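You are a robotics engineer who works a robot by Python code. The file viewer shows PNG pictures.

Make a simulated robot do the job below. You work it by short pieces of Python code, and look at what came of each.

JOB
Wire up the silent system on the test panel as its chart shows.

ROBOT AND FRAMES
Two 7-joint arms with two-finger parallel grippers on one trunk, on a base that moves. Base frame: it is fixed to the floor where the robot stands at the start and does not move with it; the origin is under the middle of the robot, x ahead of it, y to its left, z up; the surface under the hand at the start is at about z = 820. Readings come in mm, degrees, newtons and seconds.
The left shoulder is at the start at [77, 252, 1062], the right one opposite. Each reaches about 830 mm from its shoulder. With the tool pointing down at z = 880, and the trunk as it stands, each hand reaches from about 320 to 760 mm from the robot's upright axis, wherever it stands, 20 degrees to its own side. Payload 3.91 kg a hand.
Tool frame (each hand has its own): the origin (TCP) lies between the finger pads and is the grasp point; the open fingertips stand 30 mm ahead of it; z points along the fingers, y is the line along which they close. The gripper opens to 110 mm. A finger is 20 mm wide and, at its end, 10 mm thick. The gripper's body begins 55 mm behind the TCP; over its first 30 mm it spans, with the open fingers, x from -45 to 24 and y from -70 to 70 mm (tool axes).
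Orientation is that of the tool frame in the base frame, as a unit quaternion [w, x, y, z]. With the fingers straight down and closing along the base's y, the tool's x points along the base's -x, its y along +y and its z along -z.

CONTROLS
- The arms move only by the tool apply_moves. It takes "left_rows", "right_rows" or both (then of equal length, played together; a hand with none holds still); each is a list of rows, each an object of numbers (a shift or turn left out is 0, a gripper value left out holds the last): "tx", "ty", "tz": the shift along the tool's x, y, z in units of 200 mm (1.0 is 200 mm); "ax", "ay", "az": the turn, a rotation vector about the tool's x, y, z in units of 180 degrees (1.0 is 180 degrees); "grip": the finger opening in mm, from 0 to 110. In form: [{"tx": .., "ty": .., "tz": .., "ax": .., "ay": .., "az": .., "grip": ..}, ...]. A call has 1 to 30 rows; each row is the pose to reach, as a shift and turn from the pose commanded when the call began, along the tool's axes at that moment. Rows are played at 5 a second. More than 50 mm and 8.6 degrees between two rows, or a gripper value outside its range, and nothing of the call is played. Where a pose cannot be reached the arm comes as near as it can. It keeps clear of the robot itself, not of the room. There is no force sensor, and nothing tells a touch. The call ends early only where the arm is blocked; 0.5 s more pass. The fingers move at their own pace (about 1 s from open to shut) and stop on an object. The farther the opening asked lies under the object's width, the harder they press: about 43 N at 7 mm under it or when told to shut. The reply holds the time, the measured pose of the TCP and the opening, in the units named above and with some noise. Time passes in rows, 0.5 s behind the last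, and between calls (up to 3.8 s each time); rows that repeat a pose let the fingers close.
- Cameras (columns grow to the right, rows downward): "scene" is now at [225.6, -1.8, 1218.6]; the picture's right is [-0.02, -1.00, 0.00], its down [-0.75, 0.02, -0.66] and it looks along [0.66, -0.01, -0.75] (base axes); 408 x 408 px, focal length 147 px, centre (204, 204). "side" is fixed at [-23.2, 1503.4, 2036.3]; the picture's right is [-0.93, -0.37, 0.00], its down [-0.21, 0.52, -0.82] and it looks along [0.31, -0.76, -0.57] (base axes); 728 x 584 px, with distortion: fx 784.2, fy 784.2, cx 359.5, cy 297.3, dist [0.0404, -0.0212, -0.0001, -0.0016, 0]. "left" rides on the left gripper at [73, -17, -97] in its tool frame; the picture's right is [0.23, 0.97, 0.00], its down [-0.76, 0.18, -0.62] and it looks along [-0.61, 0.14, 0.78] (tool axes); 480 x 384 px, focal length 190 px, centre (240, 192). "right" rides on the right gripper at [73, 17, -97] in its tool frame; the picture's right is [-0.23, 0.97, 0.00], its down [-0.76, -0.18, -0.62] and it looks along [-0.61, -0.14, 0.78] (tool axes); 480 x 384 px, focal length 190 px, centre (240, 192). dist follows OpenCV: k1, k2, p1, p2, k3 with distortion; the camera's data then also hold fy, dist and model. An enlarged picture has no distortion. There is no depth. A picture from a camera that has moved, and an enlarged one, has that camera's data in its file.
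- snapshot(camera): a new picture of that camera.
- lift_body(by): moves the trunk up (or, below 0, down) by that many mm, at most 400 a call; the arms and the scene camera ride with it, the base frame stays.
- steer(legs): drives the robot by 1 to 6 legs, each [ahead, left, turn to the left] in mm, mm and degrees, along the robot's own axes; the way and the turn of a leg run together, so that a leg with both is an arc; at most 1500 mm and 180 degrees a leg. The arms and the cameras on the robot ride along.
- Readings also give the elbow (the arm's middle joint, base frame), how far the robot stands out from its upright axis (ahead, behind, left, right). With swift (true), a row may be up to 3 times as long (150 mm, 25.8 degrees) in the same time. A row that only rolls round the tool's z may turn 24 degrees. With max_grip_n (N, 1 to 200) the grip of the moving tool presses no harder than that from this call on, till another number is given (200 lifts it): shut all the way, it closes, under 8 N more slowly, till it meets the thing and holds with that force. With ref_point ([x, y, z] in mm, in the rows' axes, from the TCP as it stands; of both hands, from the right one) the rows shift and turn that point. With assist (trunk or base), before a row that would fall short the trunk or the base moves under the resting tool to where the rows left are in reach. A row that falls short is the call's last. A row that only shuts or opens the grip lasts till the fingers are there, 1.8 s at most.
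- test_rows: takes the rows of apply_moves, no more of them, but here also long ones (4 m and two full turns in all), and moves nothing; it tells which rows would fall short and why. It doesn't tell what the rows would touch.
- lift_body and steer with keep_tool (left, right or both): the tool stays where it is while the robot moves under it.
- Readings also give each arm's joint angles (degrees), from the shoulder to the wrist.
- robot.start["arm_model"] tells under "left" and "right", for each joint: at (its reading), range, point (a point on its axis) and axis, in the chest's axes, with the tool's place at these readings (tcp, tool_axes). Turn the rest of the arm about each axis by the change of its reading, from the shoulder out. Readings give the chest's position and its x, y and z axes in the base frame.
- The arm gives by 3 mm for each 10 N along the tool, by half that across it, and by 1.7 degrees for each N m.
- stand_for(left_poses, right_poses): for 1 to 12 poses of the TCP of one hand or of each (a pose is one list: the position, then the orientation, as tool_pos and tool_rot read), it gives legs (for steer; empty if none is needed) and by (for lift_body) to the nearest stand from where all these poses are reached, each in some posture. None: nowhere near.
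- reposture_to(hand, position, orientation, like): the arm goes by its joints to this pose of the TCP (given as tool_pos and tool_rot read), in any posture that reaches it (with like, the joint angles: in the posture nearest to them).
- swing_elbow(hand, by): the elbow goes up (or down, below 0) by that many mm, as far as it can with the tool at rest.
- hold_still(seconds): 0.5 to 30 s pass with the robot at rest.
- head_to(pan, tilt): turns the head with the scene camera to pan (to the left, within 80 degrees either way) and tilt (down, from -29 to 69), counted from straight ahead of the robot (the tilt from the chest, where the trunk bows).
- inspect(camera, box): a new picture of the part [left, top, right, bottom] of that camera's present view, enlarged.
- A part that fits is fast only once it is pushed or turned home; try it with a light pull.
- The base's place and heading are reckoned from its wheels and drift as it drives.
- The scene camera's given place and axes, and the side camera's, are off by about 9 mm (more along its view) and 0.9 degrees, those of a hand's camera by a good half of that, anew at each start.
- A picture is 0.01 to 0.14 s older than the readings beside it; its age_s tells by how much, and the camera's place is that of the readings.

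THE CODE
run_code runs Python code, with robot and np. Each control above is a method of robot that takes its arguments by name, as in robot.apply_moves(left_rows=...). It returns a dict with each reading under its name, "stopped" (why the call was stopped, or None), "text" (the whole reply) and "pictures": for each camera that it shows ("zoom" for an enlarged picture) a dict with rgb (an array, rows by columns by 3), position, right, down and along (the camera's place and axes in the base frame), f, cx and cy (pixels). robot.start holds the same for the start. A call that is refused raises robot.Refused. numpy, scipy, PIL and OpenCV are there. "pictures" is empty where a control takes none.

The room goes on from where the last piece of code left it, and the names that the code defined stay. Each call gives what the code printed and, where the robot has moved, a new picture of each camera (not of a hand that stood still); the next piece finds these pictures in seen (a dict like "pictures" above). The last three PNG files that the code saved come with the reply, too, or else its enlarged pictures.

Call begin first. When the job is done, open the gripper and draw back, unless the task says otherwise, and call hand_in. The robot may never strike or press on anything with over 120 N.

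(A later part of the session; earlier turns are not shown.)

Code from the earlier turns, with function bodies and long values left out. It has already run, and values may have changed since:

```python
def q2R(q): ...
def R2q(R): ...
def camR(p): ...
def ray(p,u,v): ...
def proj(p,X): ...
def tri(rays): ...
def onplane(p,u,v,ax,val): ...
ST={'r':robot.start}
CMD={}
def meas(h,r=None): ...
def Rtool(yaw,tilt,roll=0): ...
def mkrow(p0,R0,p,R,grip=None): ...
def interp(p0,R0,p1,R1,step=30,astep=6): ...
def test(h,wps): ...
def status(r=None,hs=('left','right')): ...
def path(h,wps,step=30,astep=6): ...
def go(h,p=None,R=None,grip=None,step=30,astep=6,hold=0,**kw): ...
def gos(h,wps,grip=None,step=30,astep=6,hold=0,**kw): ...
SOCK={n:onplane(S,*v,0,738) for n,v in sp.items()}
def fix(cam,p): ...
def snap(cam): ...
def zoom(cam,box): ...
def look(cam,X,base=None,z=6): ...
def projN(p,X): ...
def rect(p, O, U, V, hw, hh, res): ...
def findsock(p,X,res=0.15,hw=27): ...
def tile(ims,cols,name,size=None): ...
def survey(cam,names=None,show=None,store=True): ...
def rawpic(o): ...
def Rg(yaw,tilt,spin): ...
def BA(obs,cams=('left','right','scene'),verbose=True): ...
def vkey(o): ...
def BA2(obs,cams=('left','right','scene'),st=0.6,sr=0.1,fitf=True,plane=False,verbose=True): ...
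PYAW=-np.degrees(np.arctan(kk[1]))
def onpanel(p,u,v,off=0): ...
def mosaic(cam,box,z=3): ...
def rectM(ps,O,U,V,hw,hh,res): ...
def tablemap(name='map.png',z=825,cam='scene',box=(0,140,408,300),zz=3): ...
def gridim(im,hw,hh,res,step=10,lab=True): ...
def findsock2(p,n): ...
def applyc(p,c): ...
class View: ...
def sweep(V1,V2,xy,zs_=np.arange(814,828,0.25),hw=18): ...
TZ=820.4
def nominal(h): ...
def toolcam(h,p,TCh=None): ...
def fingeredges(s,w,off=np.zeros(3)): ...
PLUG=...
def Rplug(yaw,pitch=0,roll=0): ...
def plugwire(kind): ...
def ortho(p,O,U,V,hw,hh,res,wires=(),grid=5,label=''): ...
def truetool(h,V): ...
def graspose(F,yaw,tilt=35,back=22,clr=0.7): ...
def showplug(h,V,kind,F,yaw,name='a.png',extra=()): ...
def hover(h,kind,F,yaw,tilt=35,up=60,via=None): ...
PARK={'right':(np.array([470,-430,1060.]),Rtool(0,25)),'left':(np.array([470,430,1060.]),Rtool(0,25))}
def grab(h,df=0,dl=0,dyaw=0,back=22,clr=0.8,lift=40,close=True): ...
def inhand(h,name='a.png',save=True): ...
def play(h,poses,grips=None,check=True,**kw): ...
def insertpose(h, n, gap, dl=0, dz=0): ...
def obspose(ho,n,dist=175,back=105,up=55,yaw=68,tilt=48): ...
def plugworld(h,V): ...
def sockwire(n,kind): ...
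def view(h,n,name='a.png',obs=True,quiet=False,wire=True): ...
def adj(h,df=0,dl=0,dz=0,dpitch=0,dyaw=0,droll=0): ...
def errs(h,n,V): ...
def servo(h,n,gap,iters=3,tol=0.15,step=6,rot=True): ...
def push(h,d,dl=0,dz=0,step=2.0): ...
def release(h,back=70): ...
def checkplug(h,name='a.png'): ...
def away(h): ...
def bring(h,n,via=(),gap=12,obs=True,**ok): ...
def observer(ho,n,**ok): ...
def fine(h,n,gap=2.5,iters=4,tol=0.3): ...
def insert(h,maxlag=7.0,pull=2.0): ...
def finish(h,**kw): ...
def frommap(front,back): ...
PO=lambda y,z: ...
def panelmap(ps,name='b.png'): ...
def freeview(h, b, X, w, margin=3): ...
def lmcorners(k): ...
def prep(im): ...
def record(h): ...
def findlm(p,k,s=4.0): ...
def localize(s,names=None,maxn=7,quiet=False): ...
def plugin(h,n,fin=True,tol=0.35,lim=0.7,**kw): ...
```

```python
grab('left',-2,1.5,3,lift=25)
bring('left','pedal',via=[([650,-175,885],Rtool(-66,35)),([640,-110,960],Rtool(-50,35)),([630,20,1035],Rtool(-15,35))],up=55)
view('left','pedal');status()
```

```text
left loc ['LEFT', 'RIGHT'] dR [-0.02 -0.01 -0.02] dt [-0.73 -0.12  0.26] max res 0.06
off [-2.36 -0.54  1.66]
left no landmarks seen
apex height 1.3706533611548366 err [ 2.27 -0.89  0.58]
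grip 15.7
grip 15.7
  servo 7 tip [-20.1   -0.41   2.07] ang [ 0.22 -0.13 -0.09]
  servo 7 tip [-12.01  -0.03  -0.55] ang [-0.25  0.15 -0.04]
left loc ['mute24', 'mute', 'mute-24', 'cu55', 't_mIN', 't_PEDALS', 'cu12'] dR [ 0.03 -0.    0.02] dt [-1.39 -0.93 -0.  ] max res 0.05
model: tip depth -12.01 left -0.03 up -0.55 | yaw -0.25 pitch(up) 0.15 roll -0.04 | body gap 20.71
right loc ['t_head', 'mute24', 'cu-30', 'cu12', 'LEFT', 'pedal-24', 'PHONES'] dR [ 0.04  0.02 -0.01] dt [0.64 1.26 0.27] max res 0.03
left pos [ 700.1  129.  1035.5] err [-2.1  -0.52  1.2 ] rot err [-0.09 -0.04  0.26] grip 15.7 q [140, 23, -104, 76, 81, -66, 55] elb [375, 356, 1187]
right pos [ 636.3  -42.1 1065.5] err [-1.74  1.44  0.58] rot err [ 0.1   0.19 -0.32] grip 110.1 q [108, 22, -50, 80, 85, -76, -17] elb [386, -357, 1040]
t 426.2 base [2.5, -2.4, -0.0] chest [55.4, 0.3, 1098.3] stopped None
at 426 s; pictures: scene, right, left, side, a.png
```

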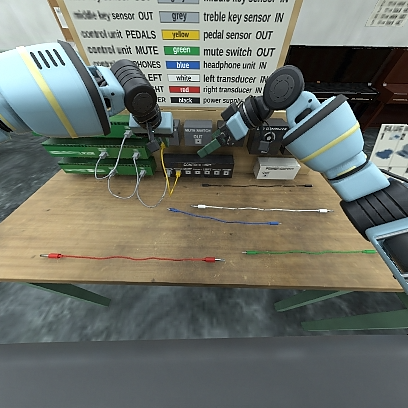

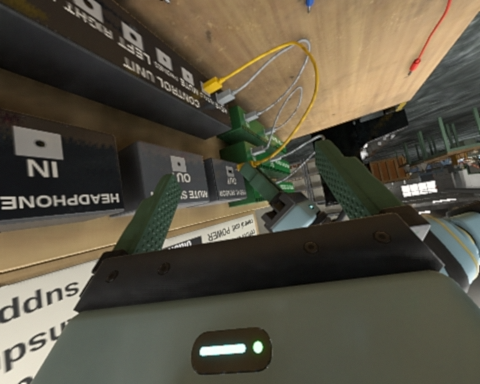

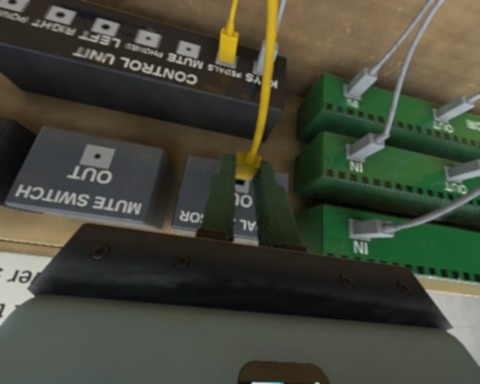

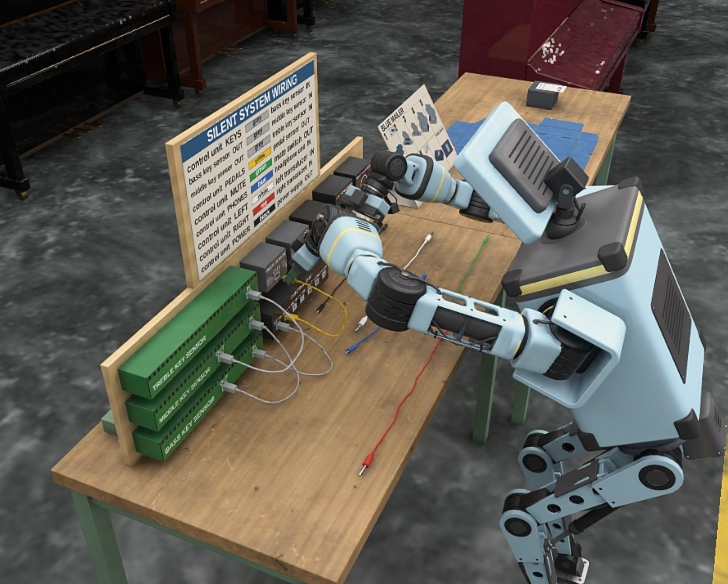

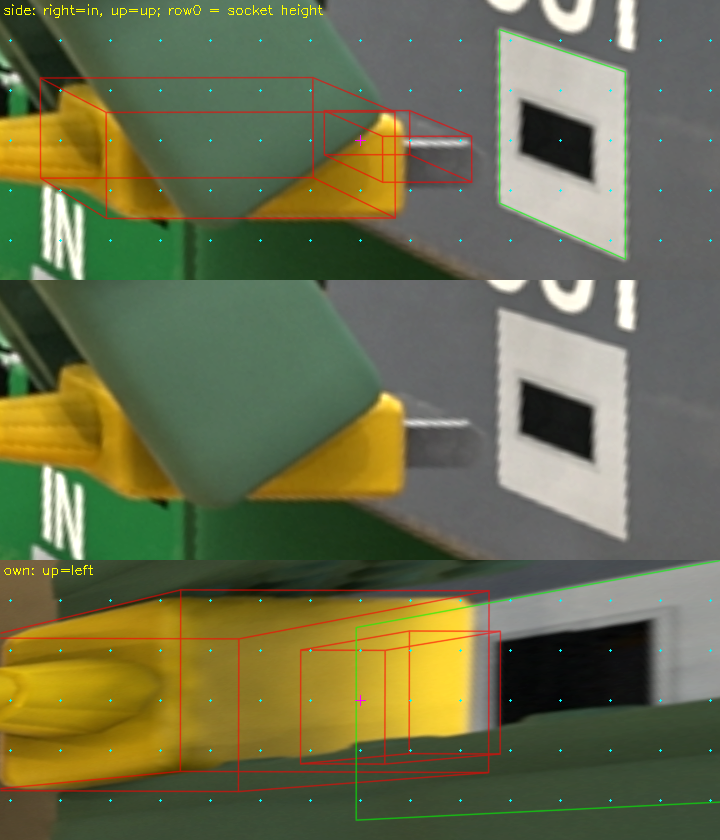

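```python
adj('left',1.3,0,-0.5);plugin('left','pedal')
```

```text
fine 7 tip [-10.71  -0.03  -1.05] ang [-0.25  0.15 -0.04]
  fine 7 tip [-2.44 -0.28 -0.29] ang [-0.17  0.06 -0.02]
  push +4.4: 7 tip [ 1.11 -0.36  0.01] ang [-0.19 -0.05  0.03] body gap 7.59 grip 15.7
  push +4.0: 7 tip [ 3.29 -0.24  0.04] ang [-0.11 -0.37  0.03] body gap 5.41 grip 15.7
  push +4.0: 7 tip [ 7.14 -0.25 -0.02] ang [-0.13 -0.57  0.05] body gap 1.56 grip 15.7
  push +2.0: 7 tip [ 8.57 -0.22 -0.01] ang [-0.17 -0.51  0.04] body gap 0.13 grip 15.7
  push +2.0: 7 tip [ 8.63 -0.23 -0.03] ang [-0.1  -0.55  0.06] body gap 0.07 grip 15.7
  push +1.6: 7 tip [ 8.64 -0.25 -0.07] ang [-0.1  -0.87  0.14] body gap 0.06 grip 15.7
lag 7.01 body gap 0.06
  push -9.0: 7 tip [ 8.6  -0.25  0.05] ang [-0.21  0.39 -0.07] body gap 0.10 grip 15.7
moved under pull -0.03
  push +2.7: 7 tip [ 8.58 -0.24  0.01] ang [-0.17  0.1  -0.04] body gap 0.12 grip 15.7
holds True
at 443 s; pictures: scene, right, left, side, a.png, map.png
```

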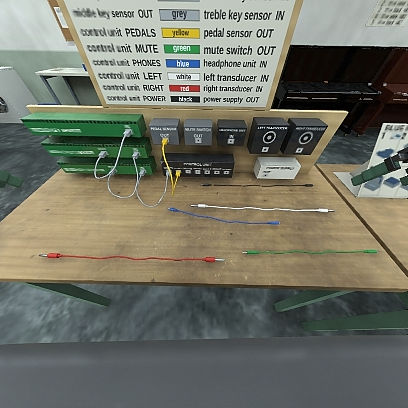

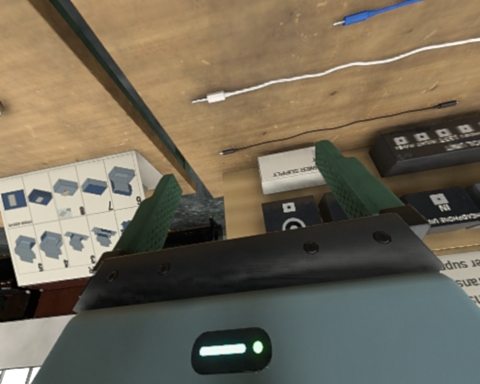

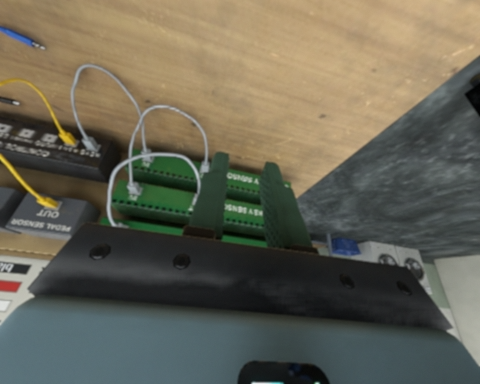

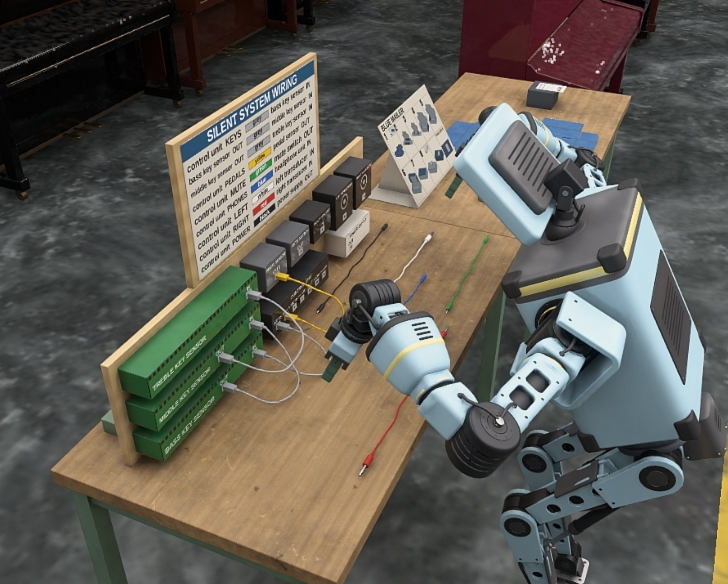

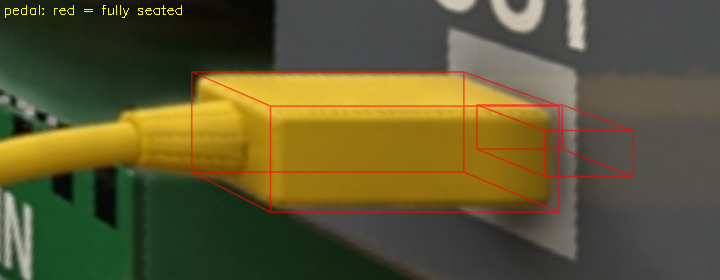

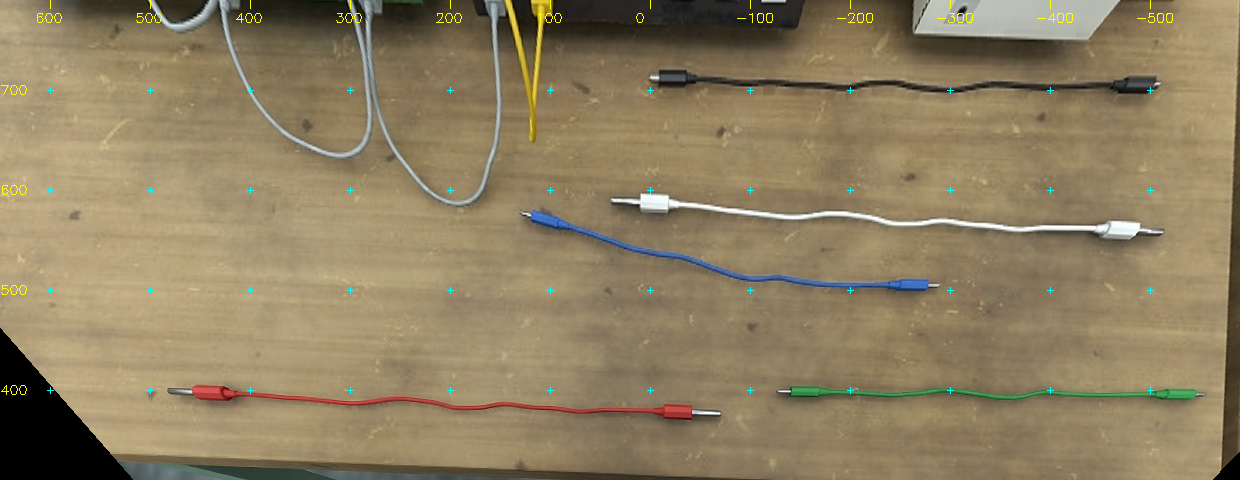

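```python
h='right';R=Rtool(PYAW,33);apex=np.array([718,-188,TZ+0.4]);p=apex-R@[10,0,30]
gos(h,[([600,-230,1000],R),(p+[-25,0,70],R)],grip=110,hold=1)
V=View(h);Y=findsock2(V.look(SOCK['psu'],50),'psu');print('psu',None if Y is None else Y-SOCK['psu'])
go(h,grip=0,hold=4)
go(h,p+[0,0,14],step=10,hold=1)
V=View(h);pt,Rt=truetool(h,V);off=pt-CMD[h][0];print(off,ST['r']['right_grip_width'])
go(h,p-off,step=4,hold=1)
V=View(h);pt,Rt=truetool(h,V);print('apex',pt+Rt@[10,0,30])
go(h,CMD[h][0]+[-45,0,0],step=5)
status(hs=[h])
```

```text
right loc ['RIGHT', 'cu-30', 'LEFT', 'ps-377'] dR [-0.1   0.01  0.07] dt [ 0.62  0.19 -0.49] max res 0.02
psu [ 0.02  0.4  -0.36]
right loc ['POWER', 'RIGHT'] dR [ 0.   -0.01 -0.01] dt [ 0.05 -0.26  0.2 ] max res 0.01
[-1.04  0.87  0.33] 0.0
right no landmarks seen
apex [ 719.07 -187.98  821.32]
right pos [ 665.6 -186.7  852.1] err [-0.5   1.85  1.02] rot err [ 0.03 -0.14  0.18] grip 0.0 q [96, 32, -66, 89, 42, -80, 54] elb [348, -403, 968]
t 453.6 base [2.5, -2.4, -0.0] chest [57.4, 0.6, 1096.0] stopped None
at 454 s; pictures: scene, right, side, 2456_zoom.png, 2462_zoom.png, 2463_zoom.png
```

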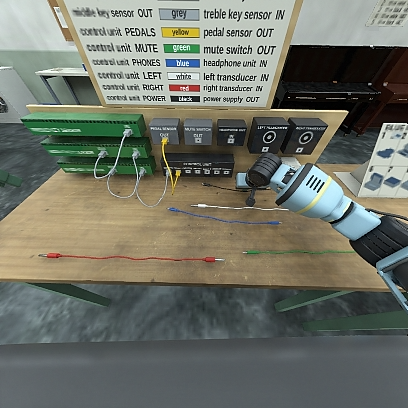

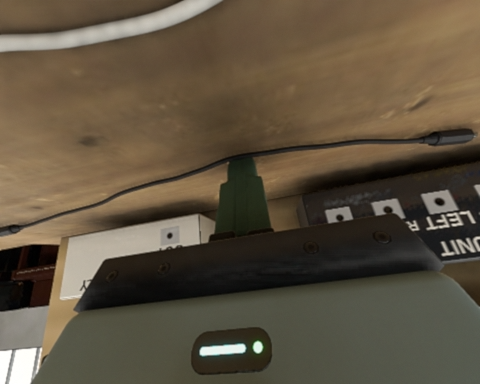

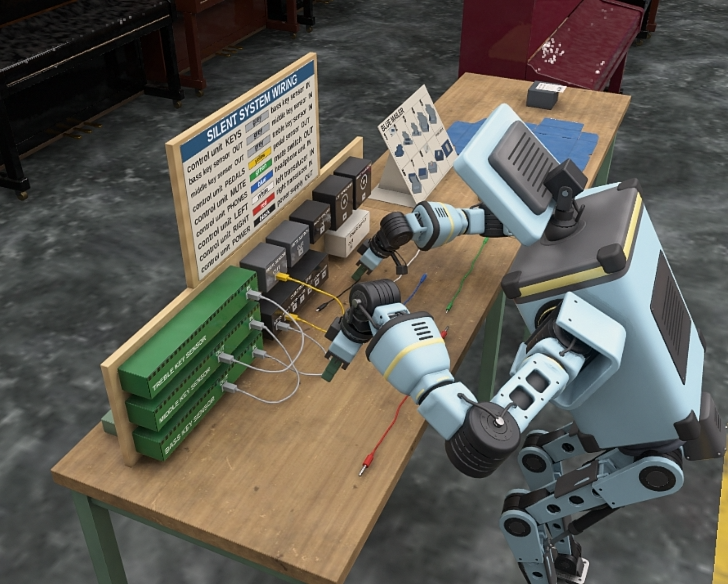

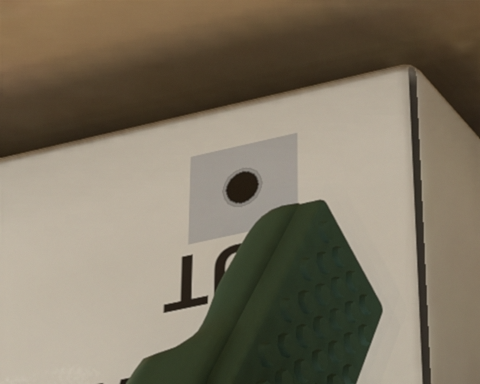

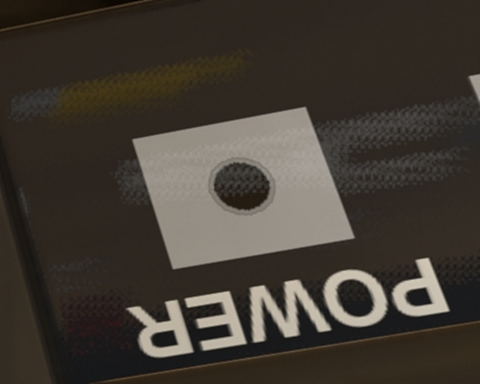

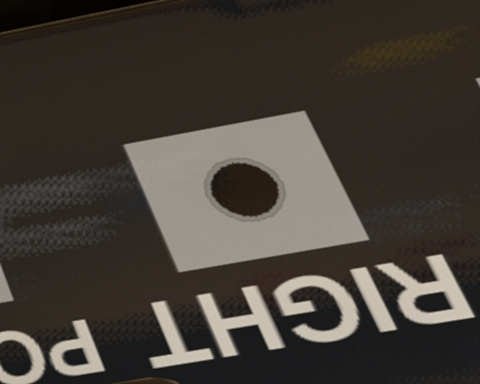

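```python
SOCK['psu']=Y.copy();SKIP=set()
go(h,CMD[h][0]+[-62,25,0],step=6)
go(h,CMD[h][0]+[8,0,0],step=6);go(h,CMD[h][0]+[0,0,60],step=15)
away(h);tablemap()
```

```text
at 461 s; pictures: scene, right, side, map.png
```

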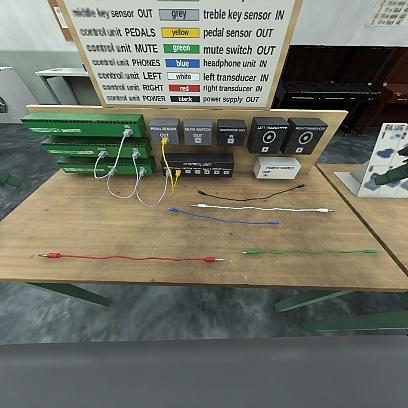

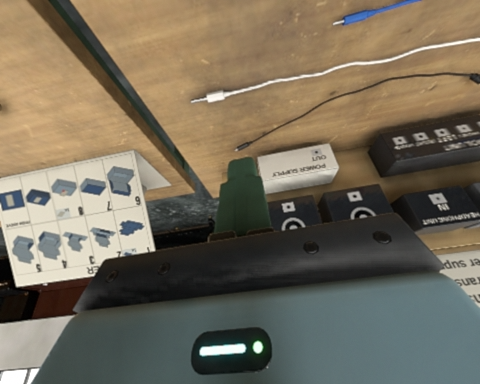

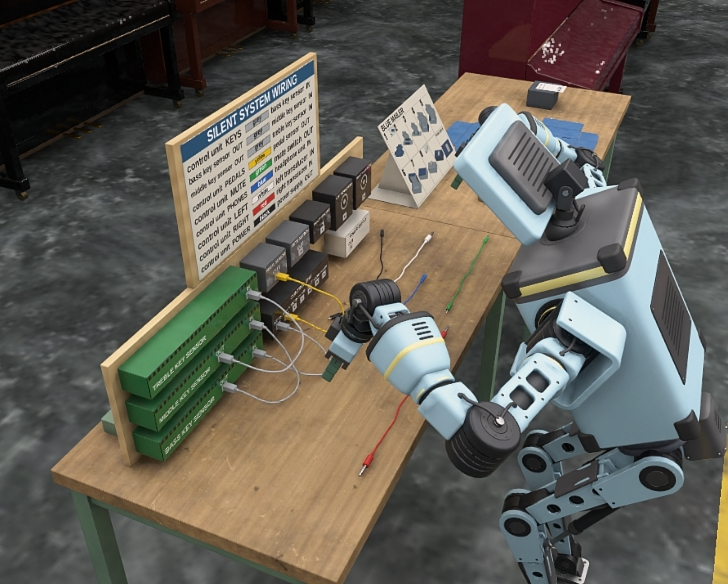

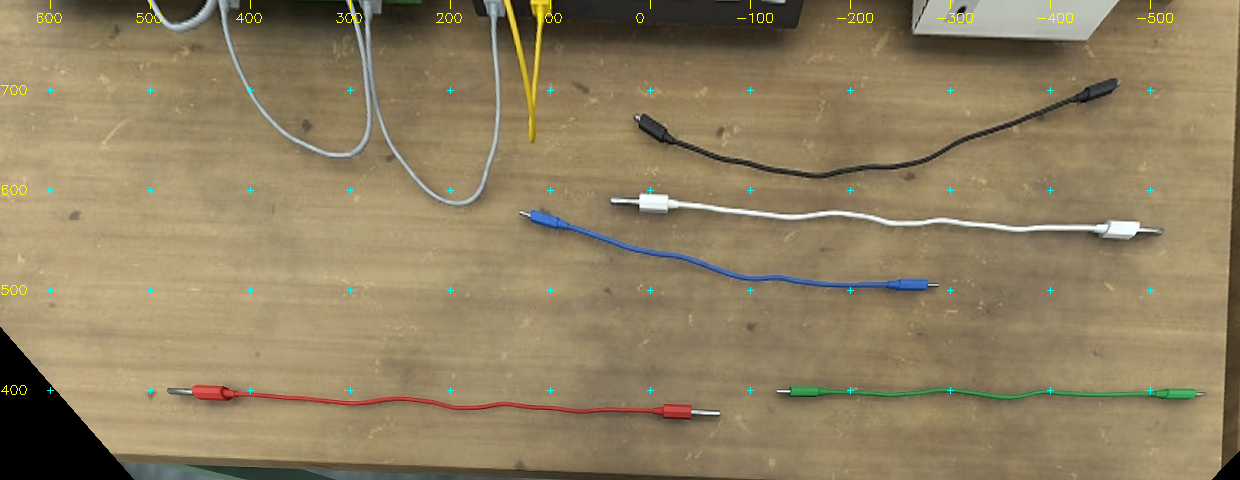

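```python
F,yw=frommap((642,120),(664,136))
hover('left','black',F,yw,via=[([500,200,1080],Rtool(0,35)),([540,0,1040],Rtool(20,35))])
```

```text
left hand would fall short: row 3, 4, 5 (row 3: the arm would meet the robot's body; short by 19.0 mm and 5.0 degrees; no clear posture reaches the last pose from here; it does with the base 100.0 mm ahead and 0.0 to the left; it does with the tool turned by [-7.0, -10.0, -9.0] degrees about the base axes; with assist the robot looks for a place from which the rows are in reach)
Traceback (most recent call last):
  File "code59", line 3, in <module>
    hover('left','black',F,yw,via=[([500,200,1080],Rtool(0,35)),([540,0,1040],Rtool(20,35))])
    ~~~~~^^^^^^^^^^^^^^^^^^^^^^^^^^^^^^^^^^^^^^^^^^^^^^^^^^^^^^^^^^^^^^^^^^^^^^^^^^^^^^^^^^^^
  File "code16", line 52, in hover
    if t!='every row is in reach': print(t);raise RuntimeError('reach')
                                            ^^^^^^^^^^^^^^^^^^^^^^^^^^^
RuntimeError: reach
at 461 s; pictures: scene, side
```

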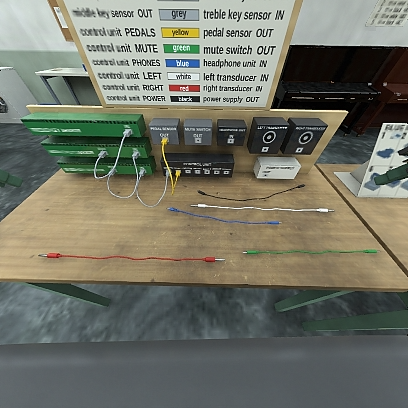

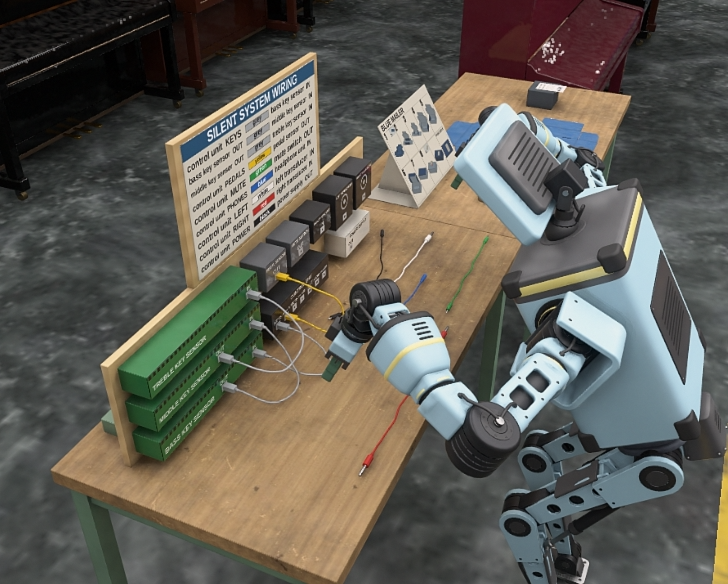

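```python
hover('right','black',F,yw,via=[([560,-150,1020],Rtool(40,35))])
```

```text
right loc ['t_RIGHT', 'POWER', 'cu-30', 'LEFT', 't_PEDALS'] dR [ 0.08 -0.03 -0.01] dt [1.26 1.18 0.14] max res 0.03
true-cmd [-1.05  1.06 -0.59] [-0.13  0.01  0.09]
right pos [657.6  -9.5 910.1] err [-0.04 -0.5  -1.31] rot err [-0.18 -0.09  0.07] grip 27.9 q [102, 16, -63, 76, 68, -71, -2] elb [388, -316, 996]
t 465.8 base [2.5, -2.4, -0.0] chest [56.1, 0.0, 1095.5] stopped None
at 466 s; pictures: scene, right, side, a.png
```

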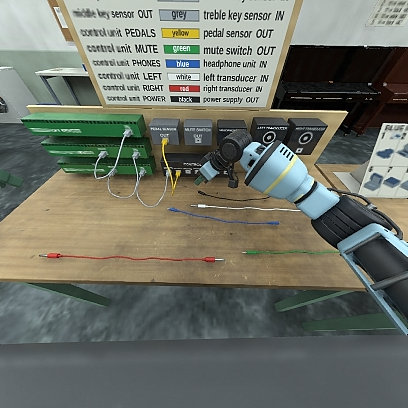

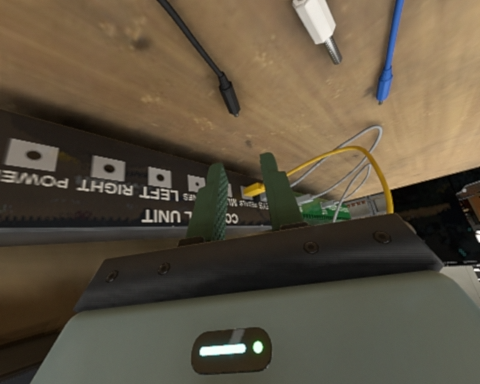

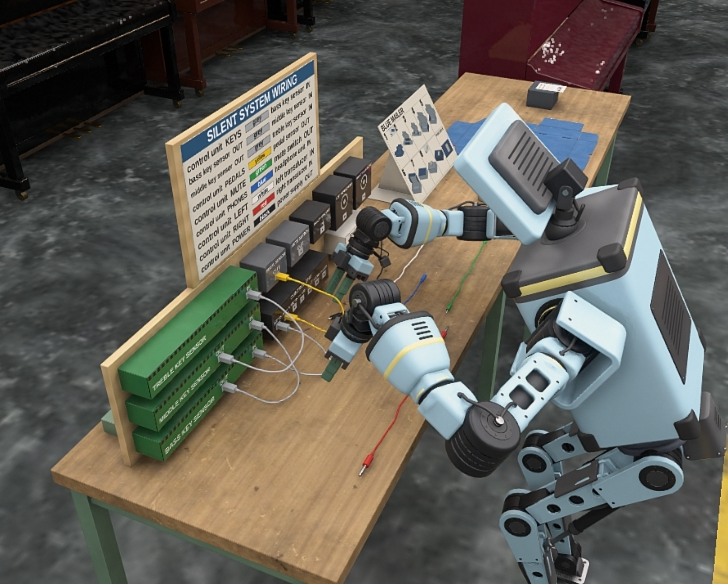

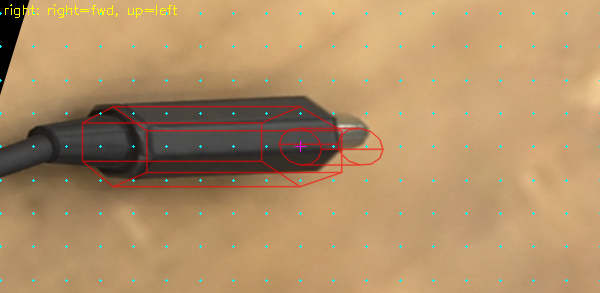

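```python
grab('right',-0.3,2.0,2.5,lift=45)
im0=inhand('right',name='b.png')
bring('right','POWER',via=[([655,-60,905],Rtool(25,35))],dist=150,back=115,up=185,yaw=72,tilt=35)
view('right','POWER');status()
```

```text
right loc ['RIGHT'] dR [0.01 0.   0.04] dt [-0.17  0.81 -0.03] max res 0.02
off [-0.62  1.64 -0.24]
right no landmarks seen
apex height 1.4749094666627798 err [-1.16 -2.07  0.69]
grip 9.9
grip 9.9
  servo 7 tip [-18.36   0.18  -0.62] ang [-0.17 -0.12 -0.08]
  servo 7 tip [-12.61   0.45   0.82] ang [-0.11 -0.14 -0.05]
right loc ['RIGHT', 't_LEFT', 't_PHONES', 't_MUTE', 't_psu', 'ps-337', 'ps-377'] dR [-0.07  0.05 -0.05] dt [-0.19  0.11 -1.02] max res 0.04
model: tip depth -12.61 left 0.45 up 0.82 | yaw -0.11 pitch(up) -0.14 roll -0.05 | body gap 21.61
left loc ['cu55', 'cu12', 'head24', 'MUTE', 'cu-30', 'PHONES', 'head'] dR [-0.1   0.1   0.05] dt [-1.74  0.25  0.31] max res 0.04
left pos [ 629.3   39.1 1055.4] err [-2.21 -2.17  0.21] rot err [-0.19  0.06  0.15] grip 110.1 q [130, 24, -84, 74, 108, -69, -22] elb [383, 356, 1142]
right pos [ 686.1 -111.3  898.5] err [-0.16  0.12  1.22] rot err [-0.15  0.21 -0.28] grip 9.9 q [101, 19, -65, 81, 39, -84, 55] elb [379, -335, 987]
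t 479.9 base [2.5, -2.4, -0.0] chest [56.2, 0.0, 1097.8] stopped None
at 480 s; pictures: scene, right, left, side, b.png, a.png
```

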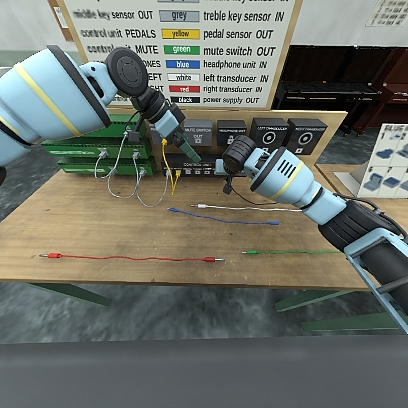

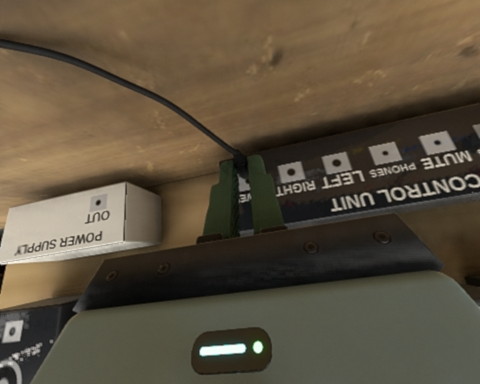

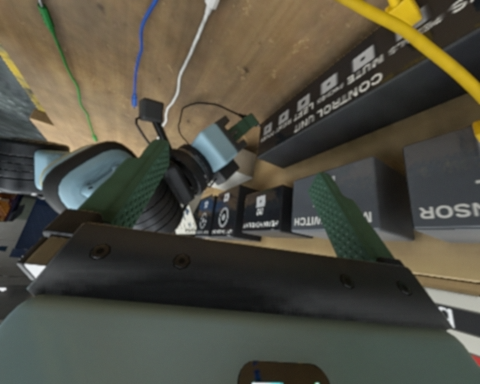

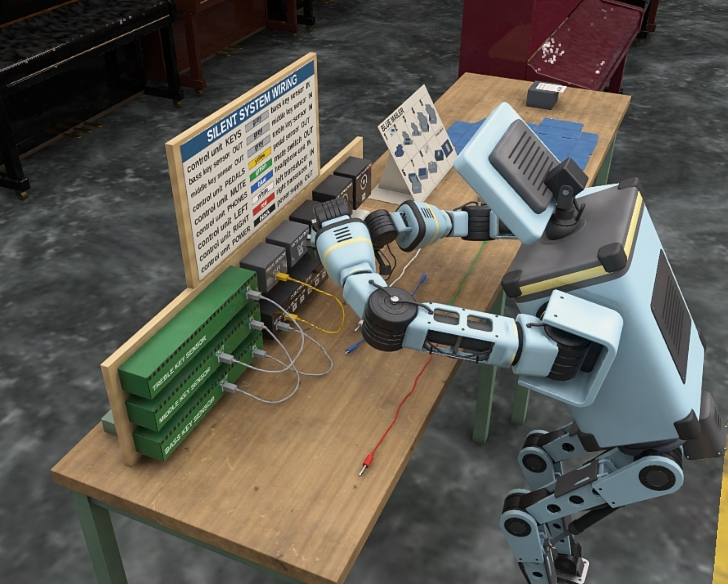

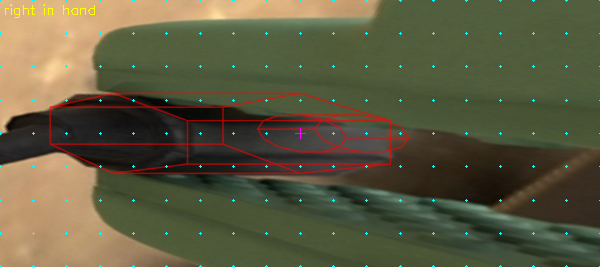

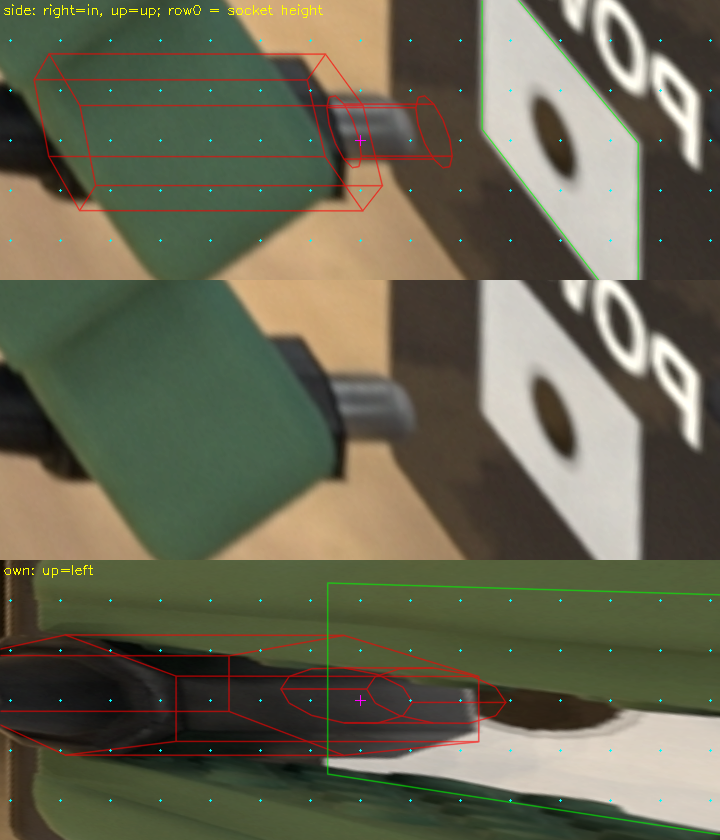

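```python
PLUG['black'].update(W=11.4,H=9.9,tl=8.5)
adj('right',-2.5,-0.3,0.1);fine('right','POWER');view('right','POWER',quiet=True)
```

```text
fine 7 tip [-15.61   0.15   0.93] ang [-0.11 -0.15 -0.05]
  fine 6 tip [-2.49 -0.17 -0.49] ang [ 0.33  0.35 -0.03]
  fine 6 tip [-2.5  -0.25 -0.28] ang [ 0.28  0.3  -0.03]
model: tip depth -2.52 left -0.27 up -0.27 | yaw 0.28 pitch(up) 0.30 roll -0.03 | body gap 11.02
at 483 s; pictures: scene, right, side, a.png
```

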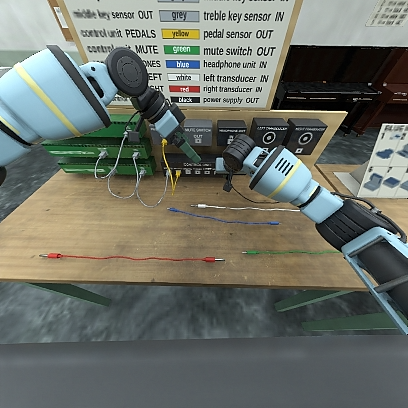

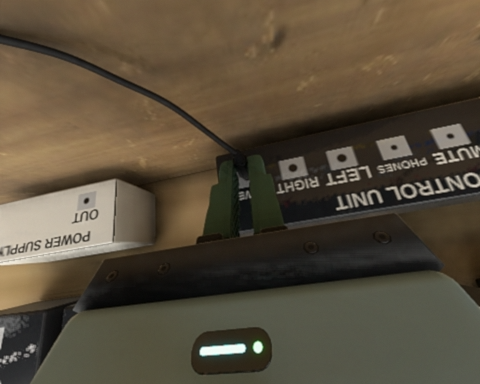

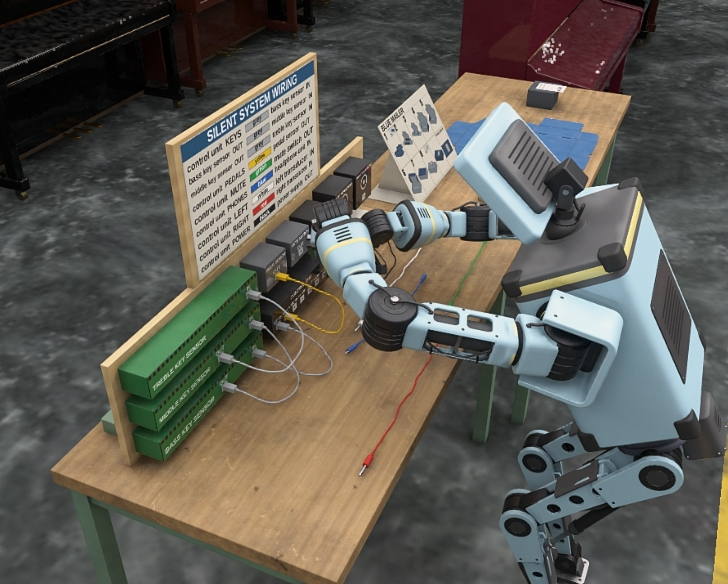

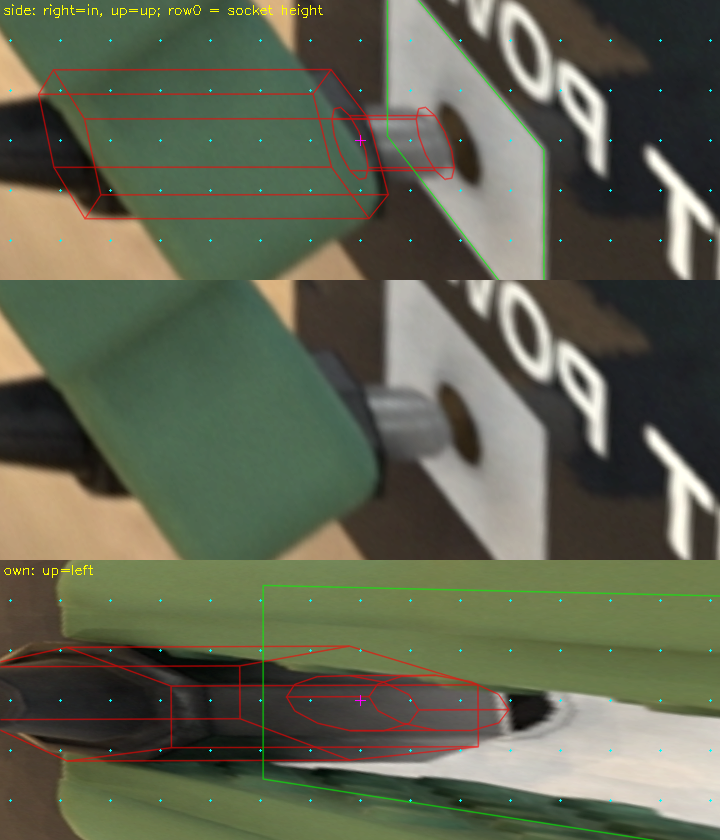

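```python
print(insert('right'));view('right','POWER',quiet=True)
```

```text
push +4.5: 6 tip [ 1.11 -0.25 -0.15] ang [ 0.19 -0.01 -0.15] body gap 7.39 grip 9.9
  push +4.0: 5 tip [ 4.01 -0.19 -0.21] ang [ 0.27 -0.08 -0.18] body gap 4.49 grip 9.9
  push +4.0: 5 tip [ 7.04 -0.27 -0.31] ang [ 0.25 -0.41 -0.17] body gap 1.46 grip 9.9
  push +2.0: 5 tip [ 8.94 -0.23 -0.35] ang [ 0.25 -0.35 -0.19] body gap -0.44 grip 9.9
  push +2.0: 5 tip [ 9.27 -0.18 -0.28] ang [ 0.25 -0.36 -0.2 ] body gap -0.77 grip 9.9
  push +2.0: 5 tip [ 9.28 -0.19 -0.29] ang [ 0.27 -0.68 -0.28] body gap -0.78 grip 9.9
lag 6.72 body gap -0.78
  push -8.7: 6 tip [ 9.21 -0.26 -0.34] ang [ 0.29  0.55 -0.07] body gap -0.71 grip 9.9
moved under pull -0.07
  push +2.7: 5 tip [ 9.29 -0.19 -0.3 ] ang [ 0.28  0.18 -0.08] body gap -0.79 grip 9.8
True
model: tip depth 9.26 left -0.23 up -0.33 | yaw 0.29 pitch(up) 0.15 roll -0.09 | body gap -0.76
at 497 s; pictures: scene, right, side, a.png
```

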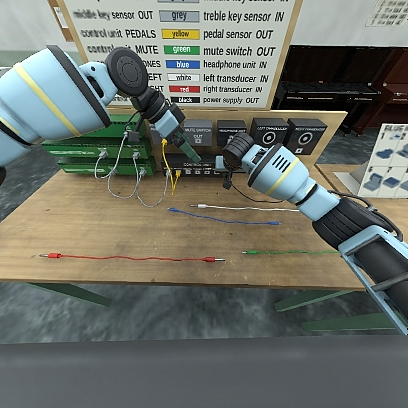

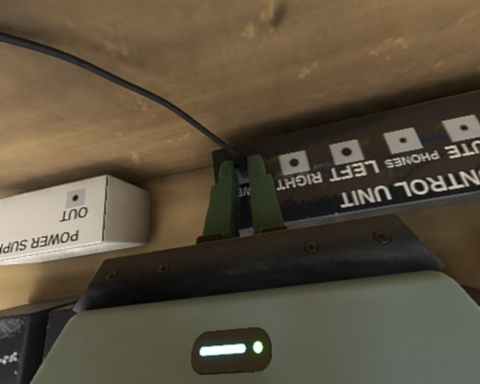

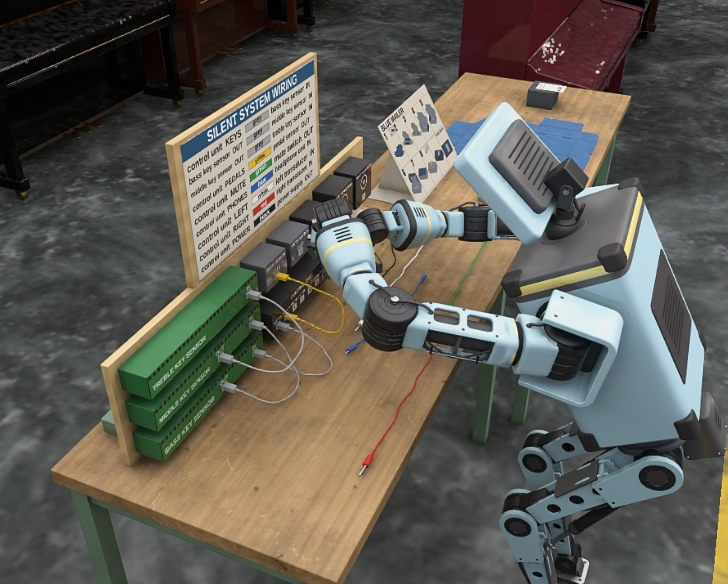

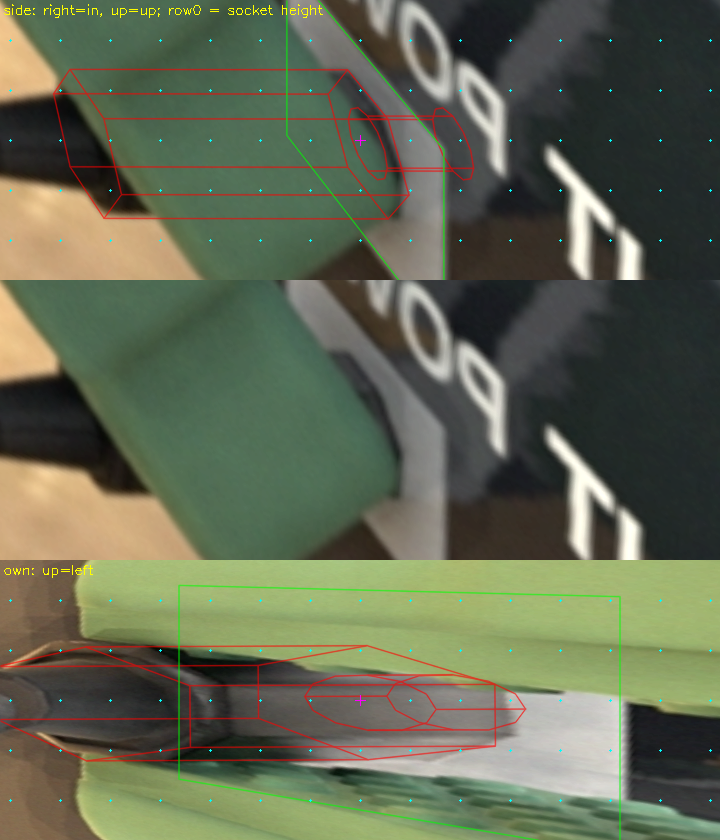

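```python
PARK['left']=(np.array([450,430,1090.]),Rtool(0,25))
finish('right')
```

```text
at 509 s; pictures: scene, right, left, side, a.png, map.png
```

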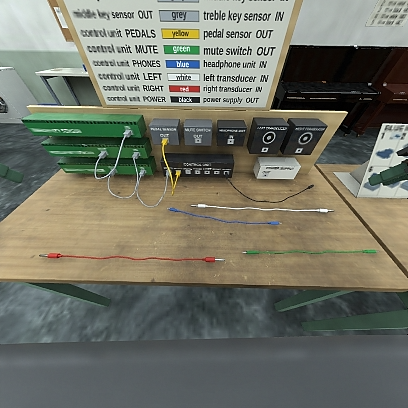

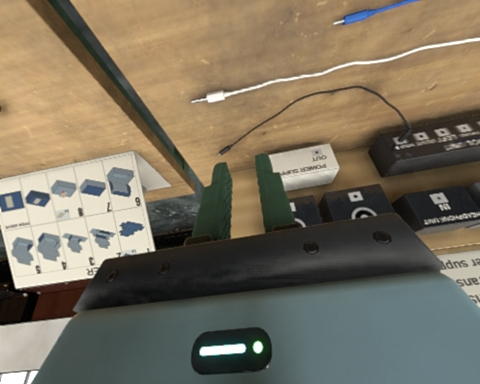

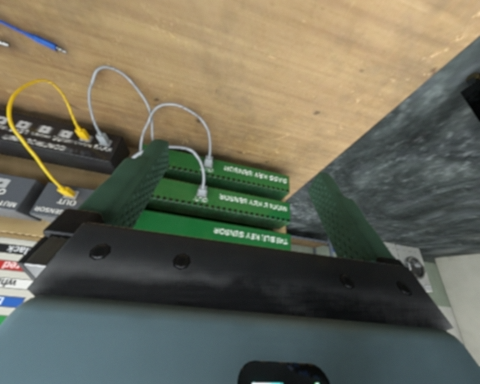

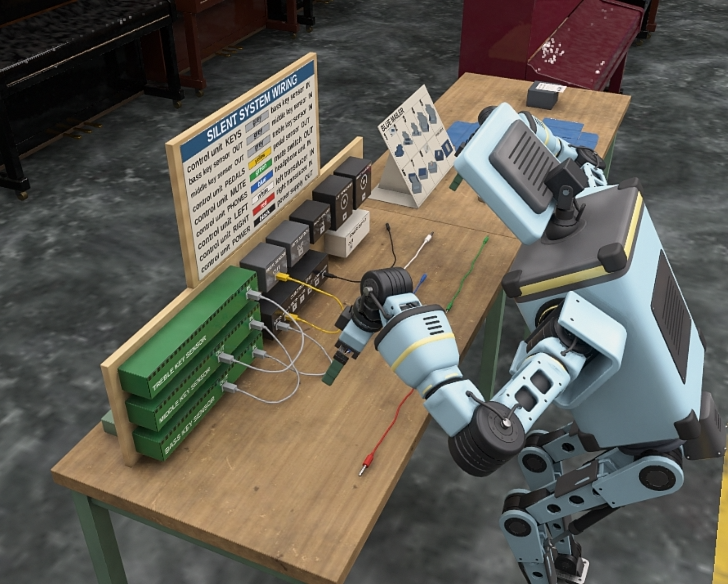

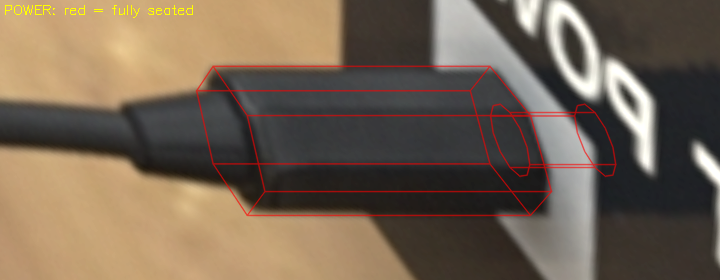

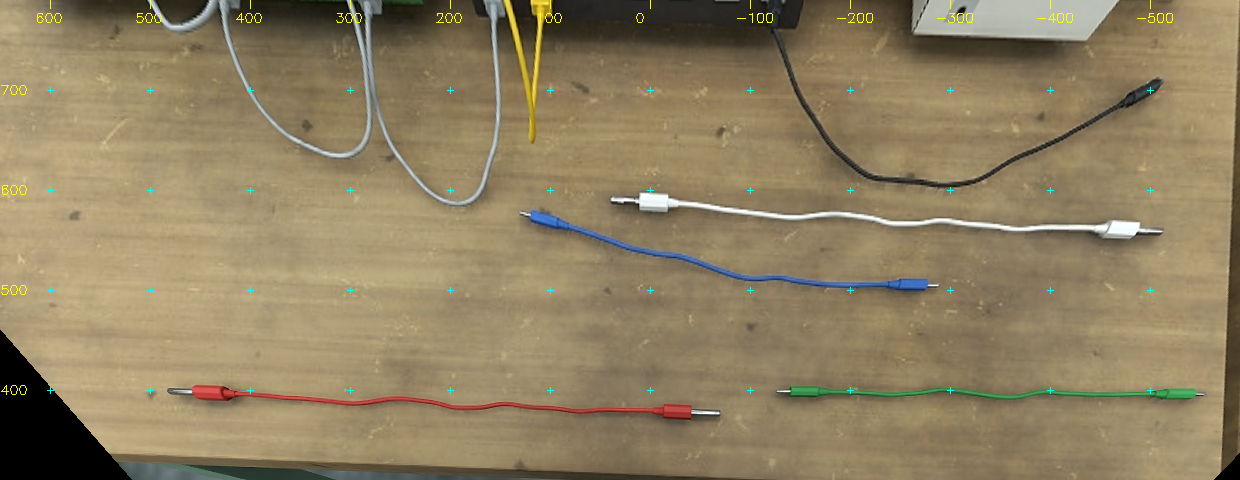

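```python
for yw,F in((88,(379,-13)),(-92,(377,-42))):
  for t in (35,20):
    g1=graspose(F,yw,t);g2=graspose((615,-450),yw,t)
    print(yw,t,test('right',[([450,-200,1000],Rtool(yw/2,t)),(g1[0]+[0,0,60],g1[1]),g1,(g1[0]+[0,0,100],g1[1]),(g2[0]+[0,0,100],g2[1]),g2])['text'][:300])
```

```text
88 35 every row is in reach
88 20 every row is in reach
-92 35 right hand would fall short: row 2, 3, 4 (row 2: the arm would meet the robot's body; short by 29.0 mm and 6.0 degrees; another posture of the arm reaches the last pose; with assist the robot looks for a place from which the rows are in reach)
-92 20 right hand would fall short: row 2, 3, 4 (row 2: the arm would meet the robot's body; short by 9.0 mm and 2.0 degrees; another posture of the arm reaches the last pose; with assist the robot looks for a place from which the rows are in reach)
at 509 s; pictures: scene, side
```

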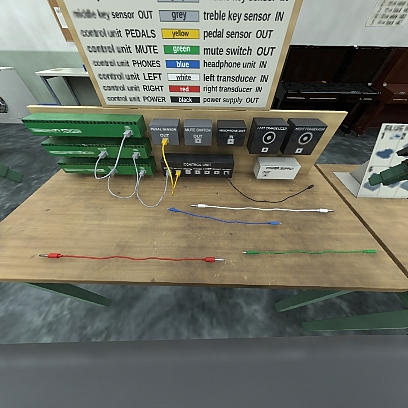

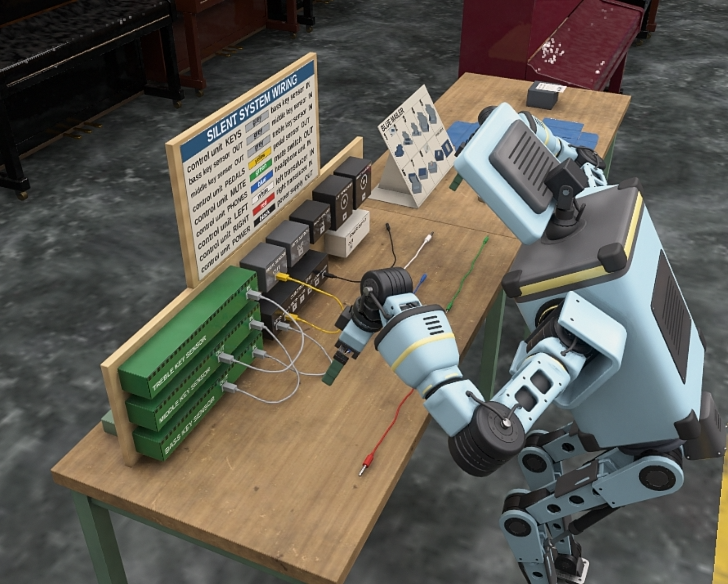

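```python
hover('right','red',(379,-13),88,tilt=20,via=[([450,-200,1000],Rtool(44,20))])
```

```text
right loc ['t_PEDALS'] dR [0.02 0.03 0.18] dt [-0.61  1.12 -0.13] max res 0.02
true-cmd [-3.22 -1.02 -0.6 ] [-0.03 -0.25  0.15]
right pos [377.4 -26.9 912.4] err [-1.15 -1.04 -0.31] rot err [-0.04 -0.22 -0.01] grip 30.9 q [100, 28, -67, 127, 80, -91, 6] elb [367, -382, 986]
t 513.1 base [2.5, -2.4, -0.0] chest [57.0, -0.2, 1094.4] stopped None
at 513 s; pictures: scene, right, side, a.png
```

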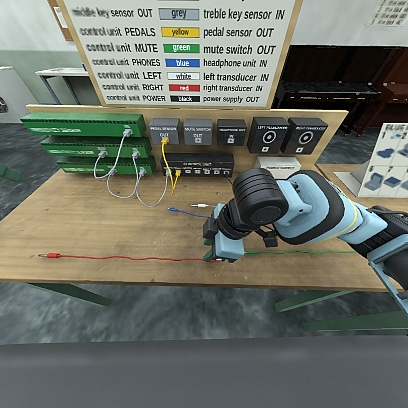

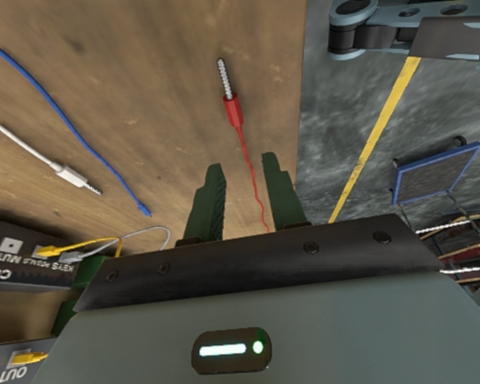

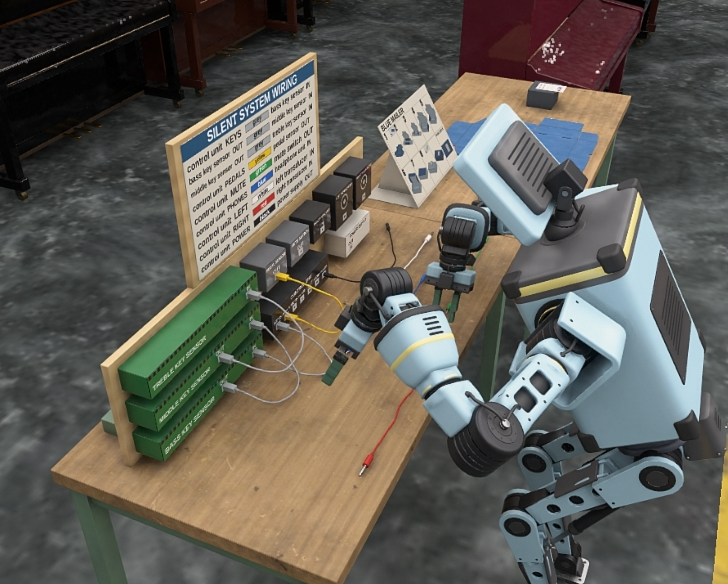

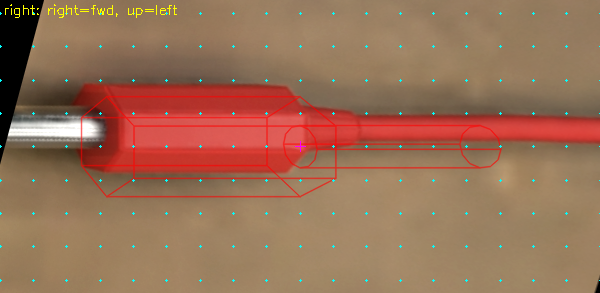

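```python
PLUG['white'].update(W=13,H=11.3,L=28)
h='right';grab(h,-1.5,2.8,0,back=20,lift=90)
R=Rtool(85,20);p2,_=graspose((620,-452),85,20,back=20,clr=1.8)
gos(h,[([450,-130,990],R),([570,-300,990],R),([630,-440,960],R),(p2+[0,0,25],R)],step=20)
go(h,p2,step=5,hold=1);go(h,grip=29,hold=2);go(h,p2+[0,-5,80],step=15)
away(h);tablemap()
```

```text
right no landmarks seen
off [-3.04 -1.07 -0.15]
right no landmarks seen
apex height 0.602612214367582 err [ 1.59  0.7  -0.2 ]
grip 11.7
grip 11.7
at 534 s; pictures: scene, right, side, map.png
```

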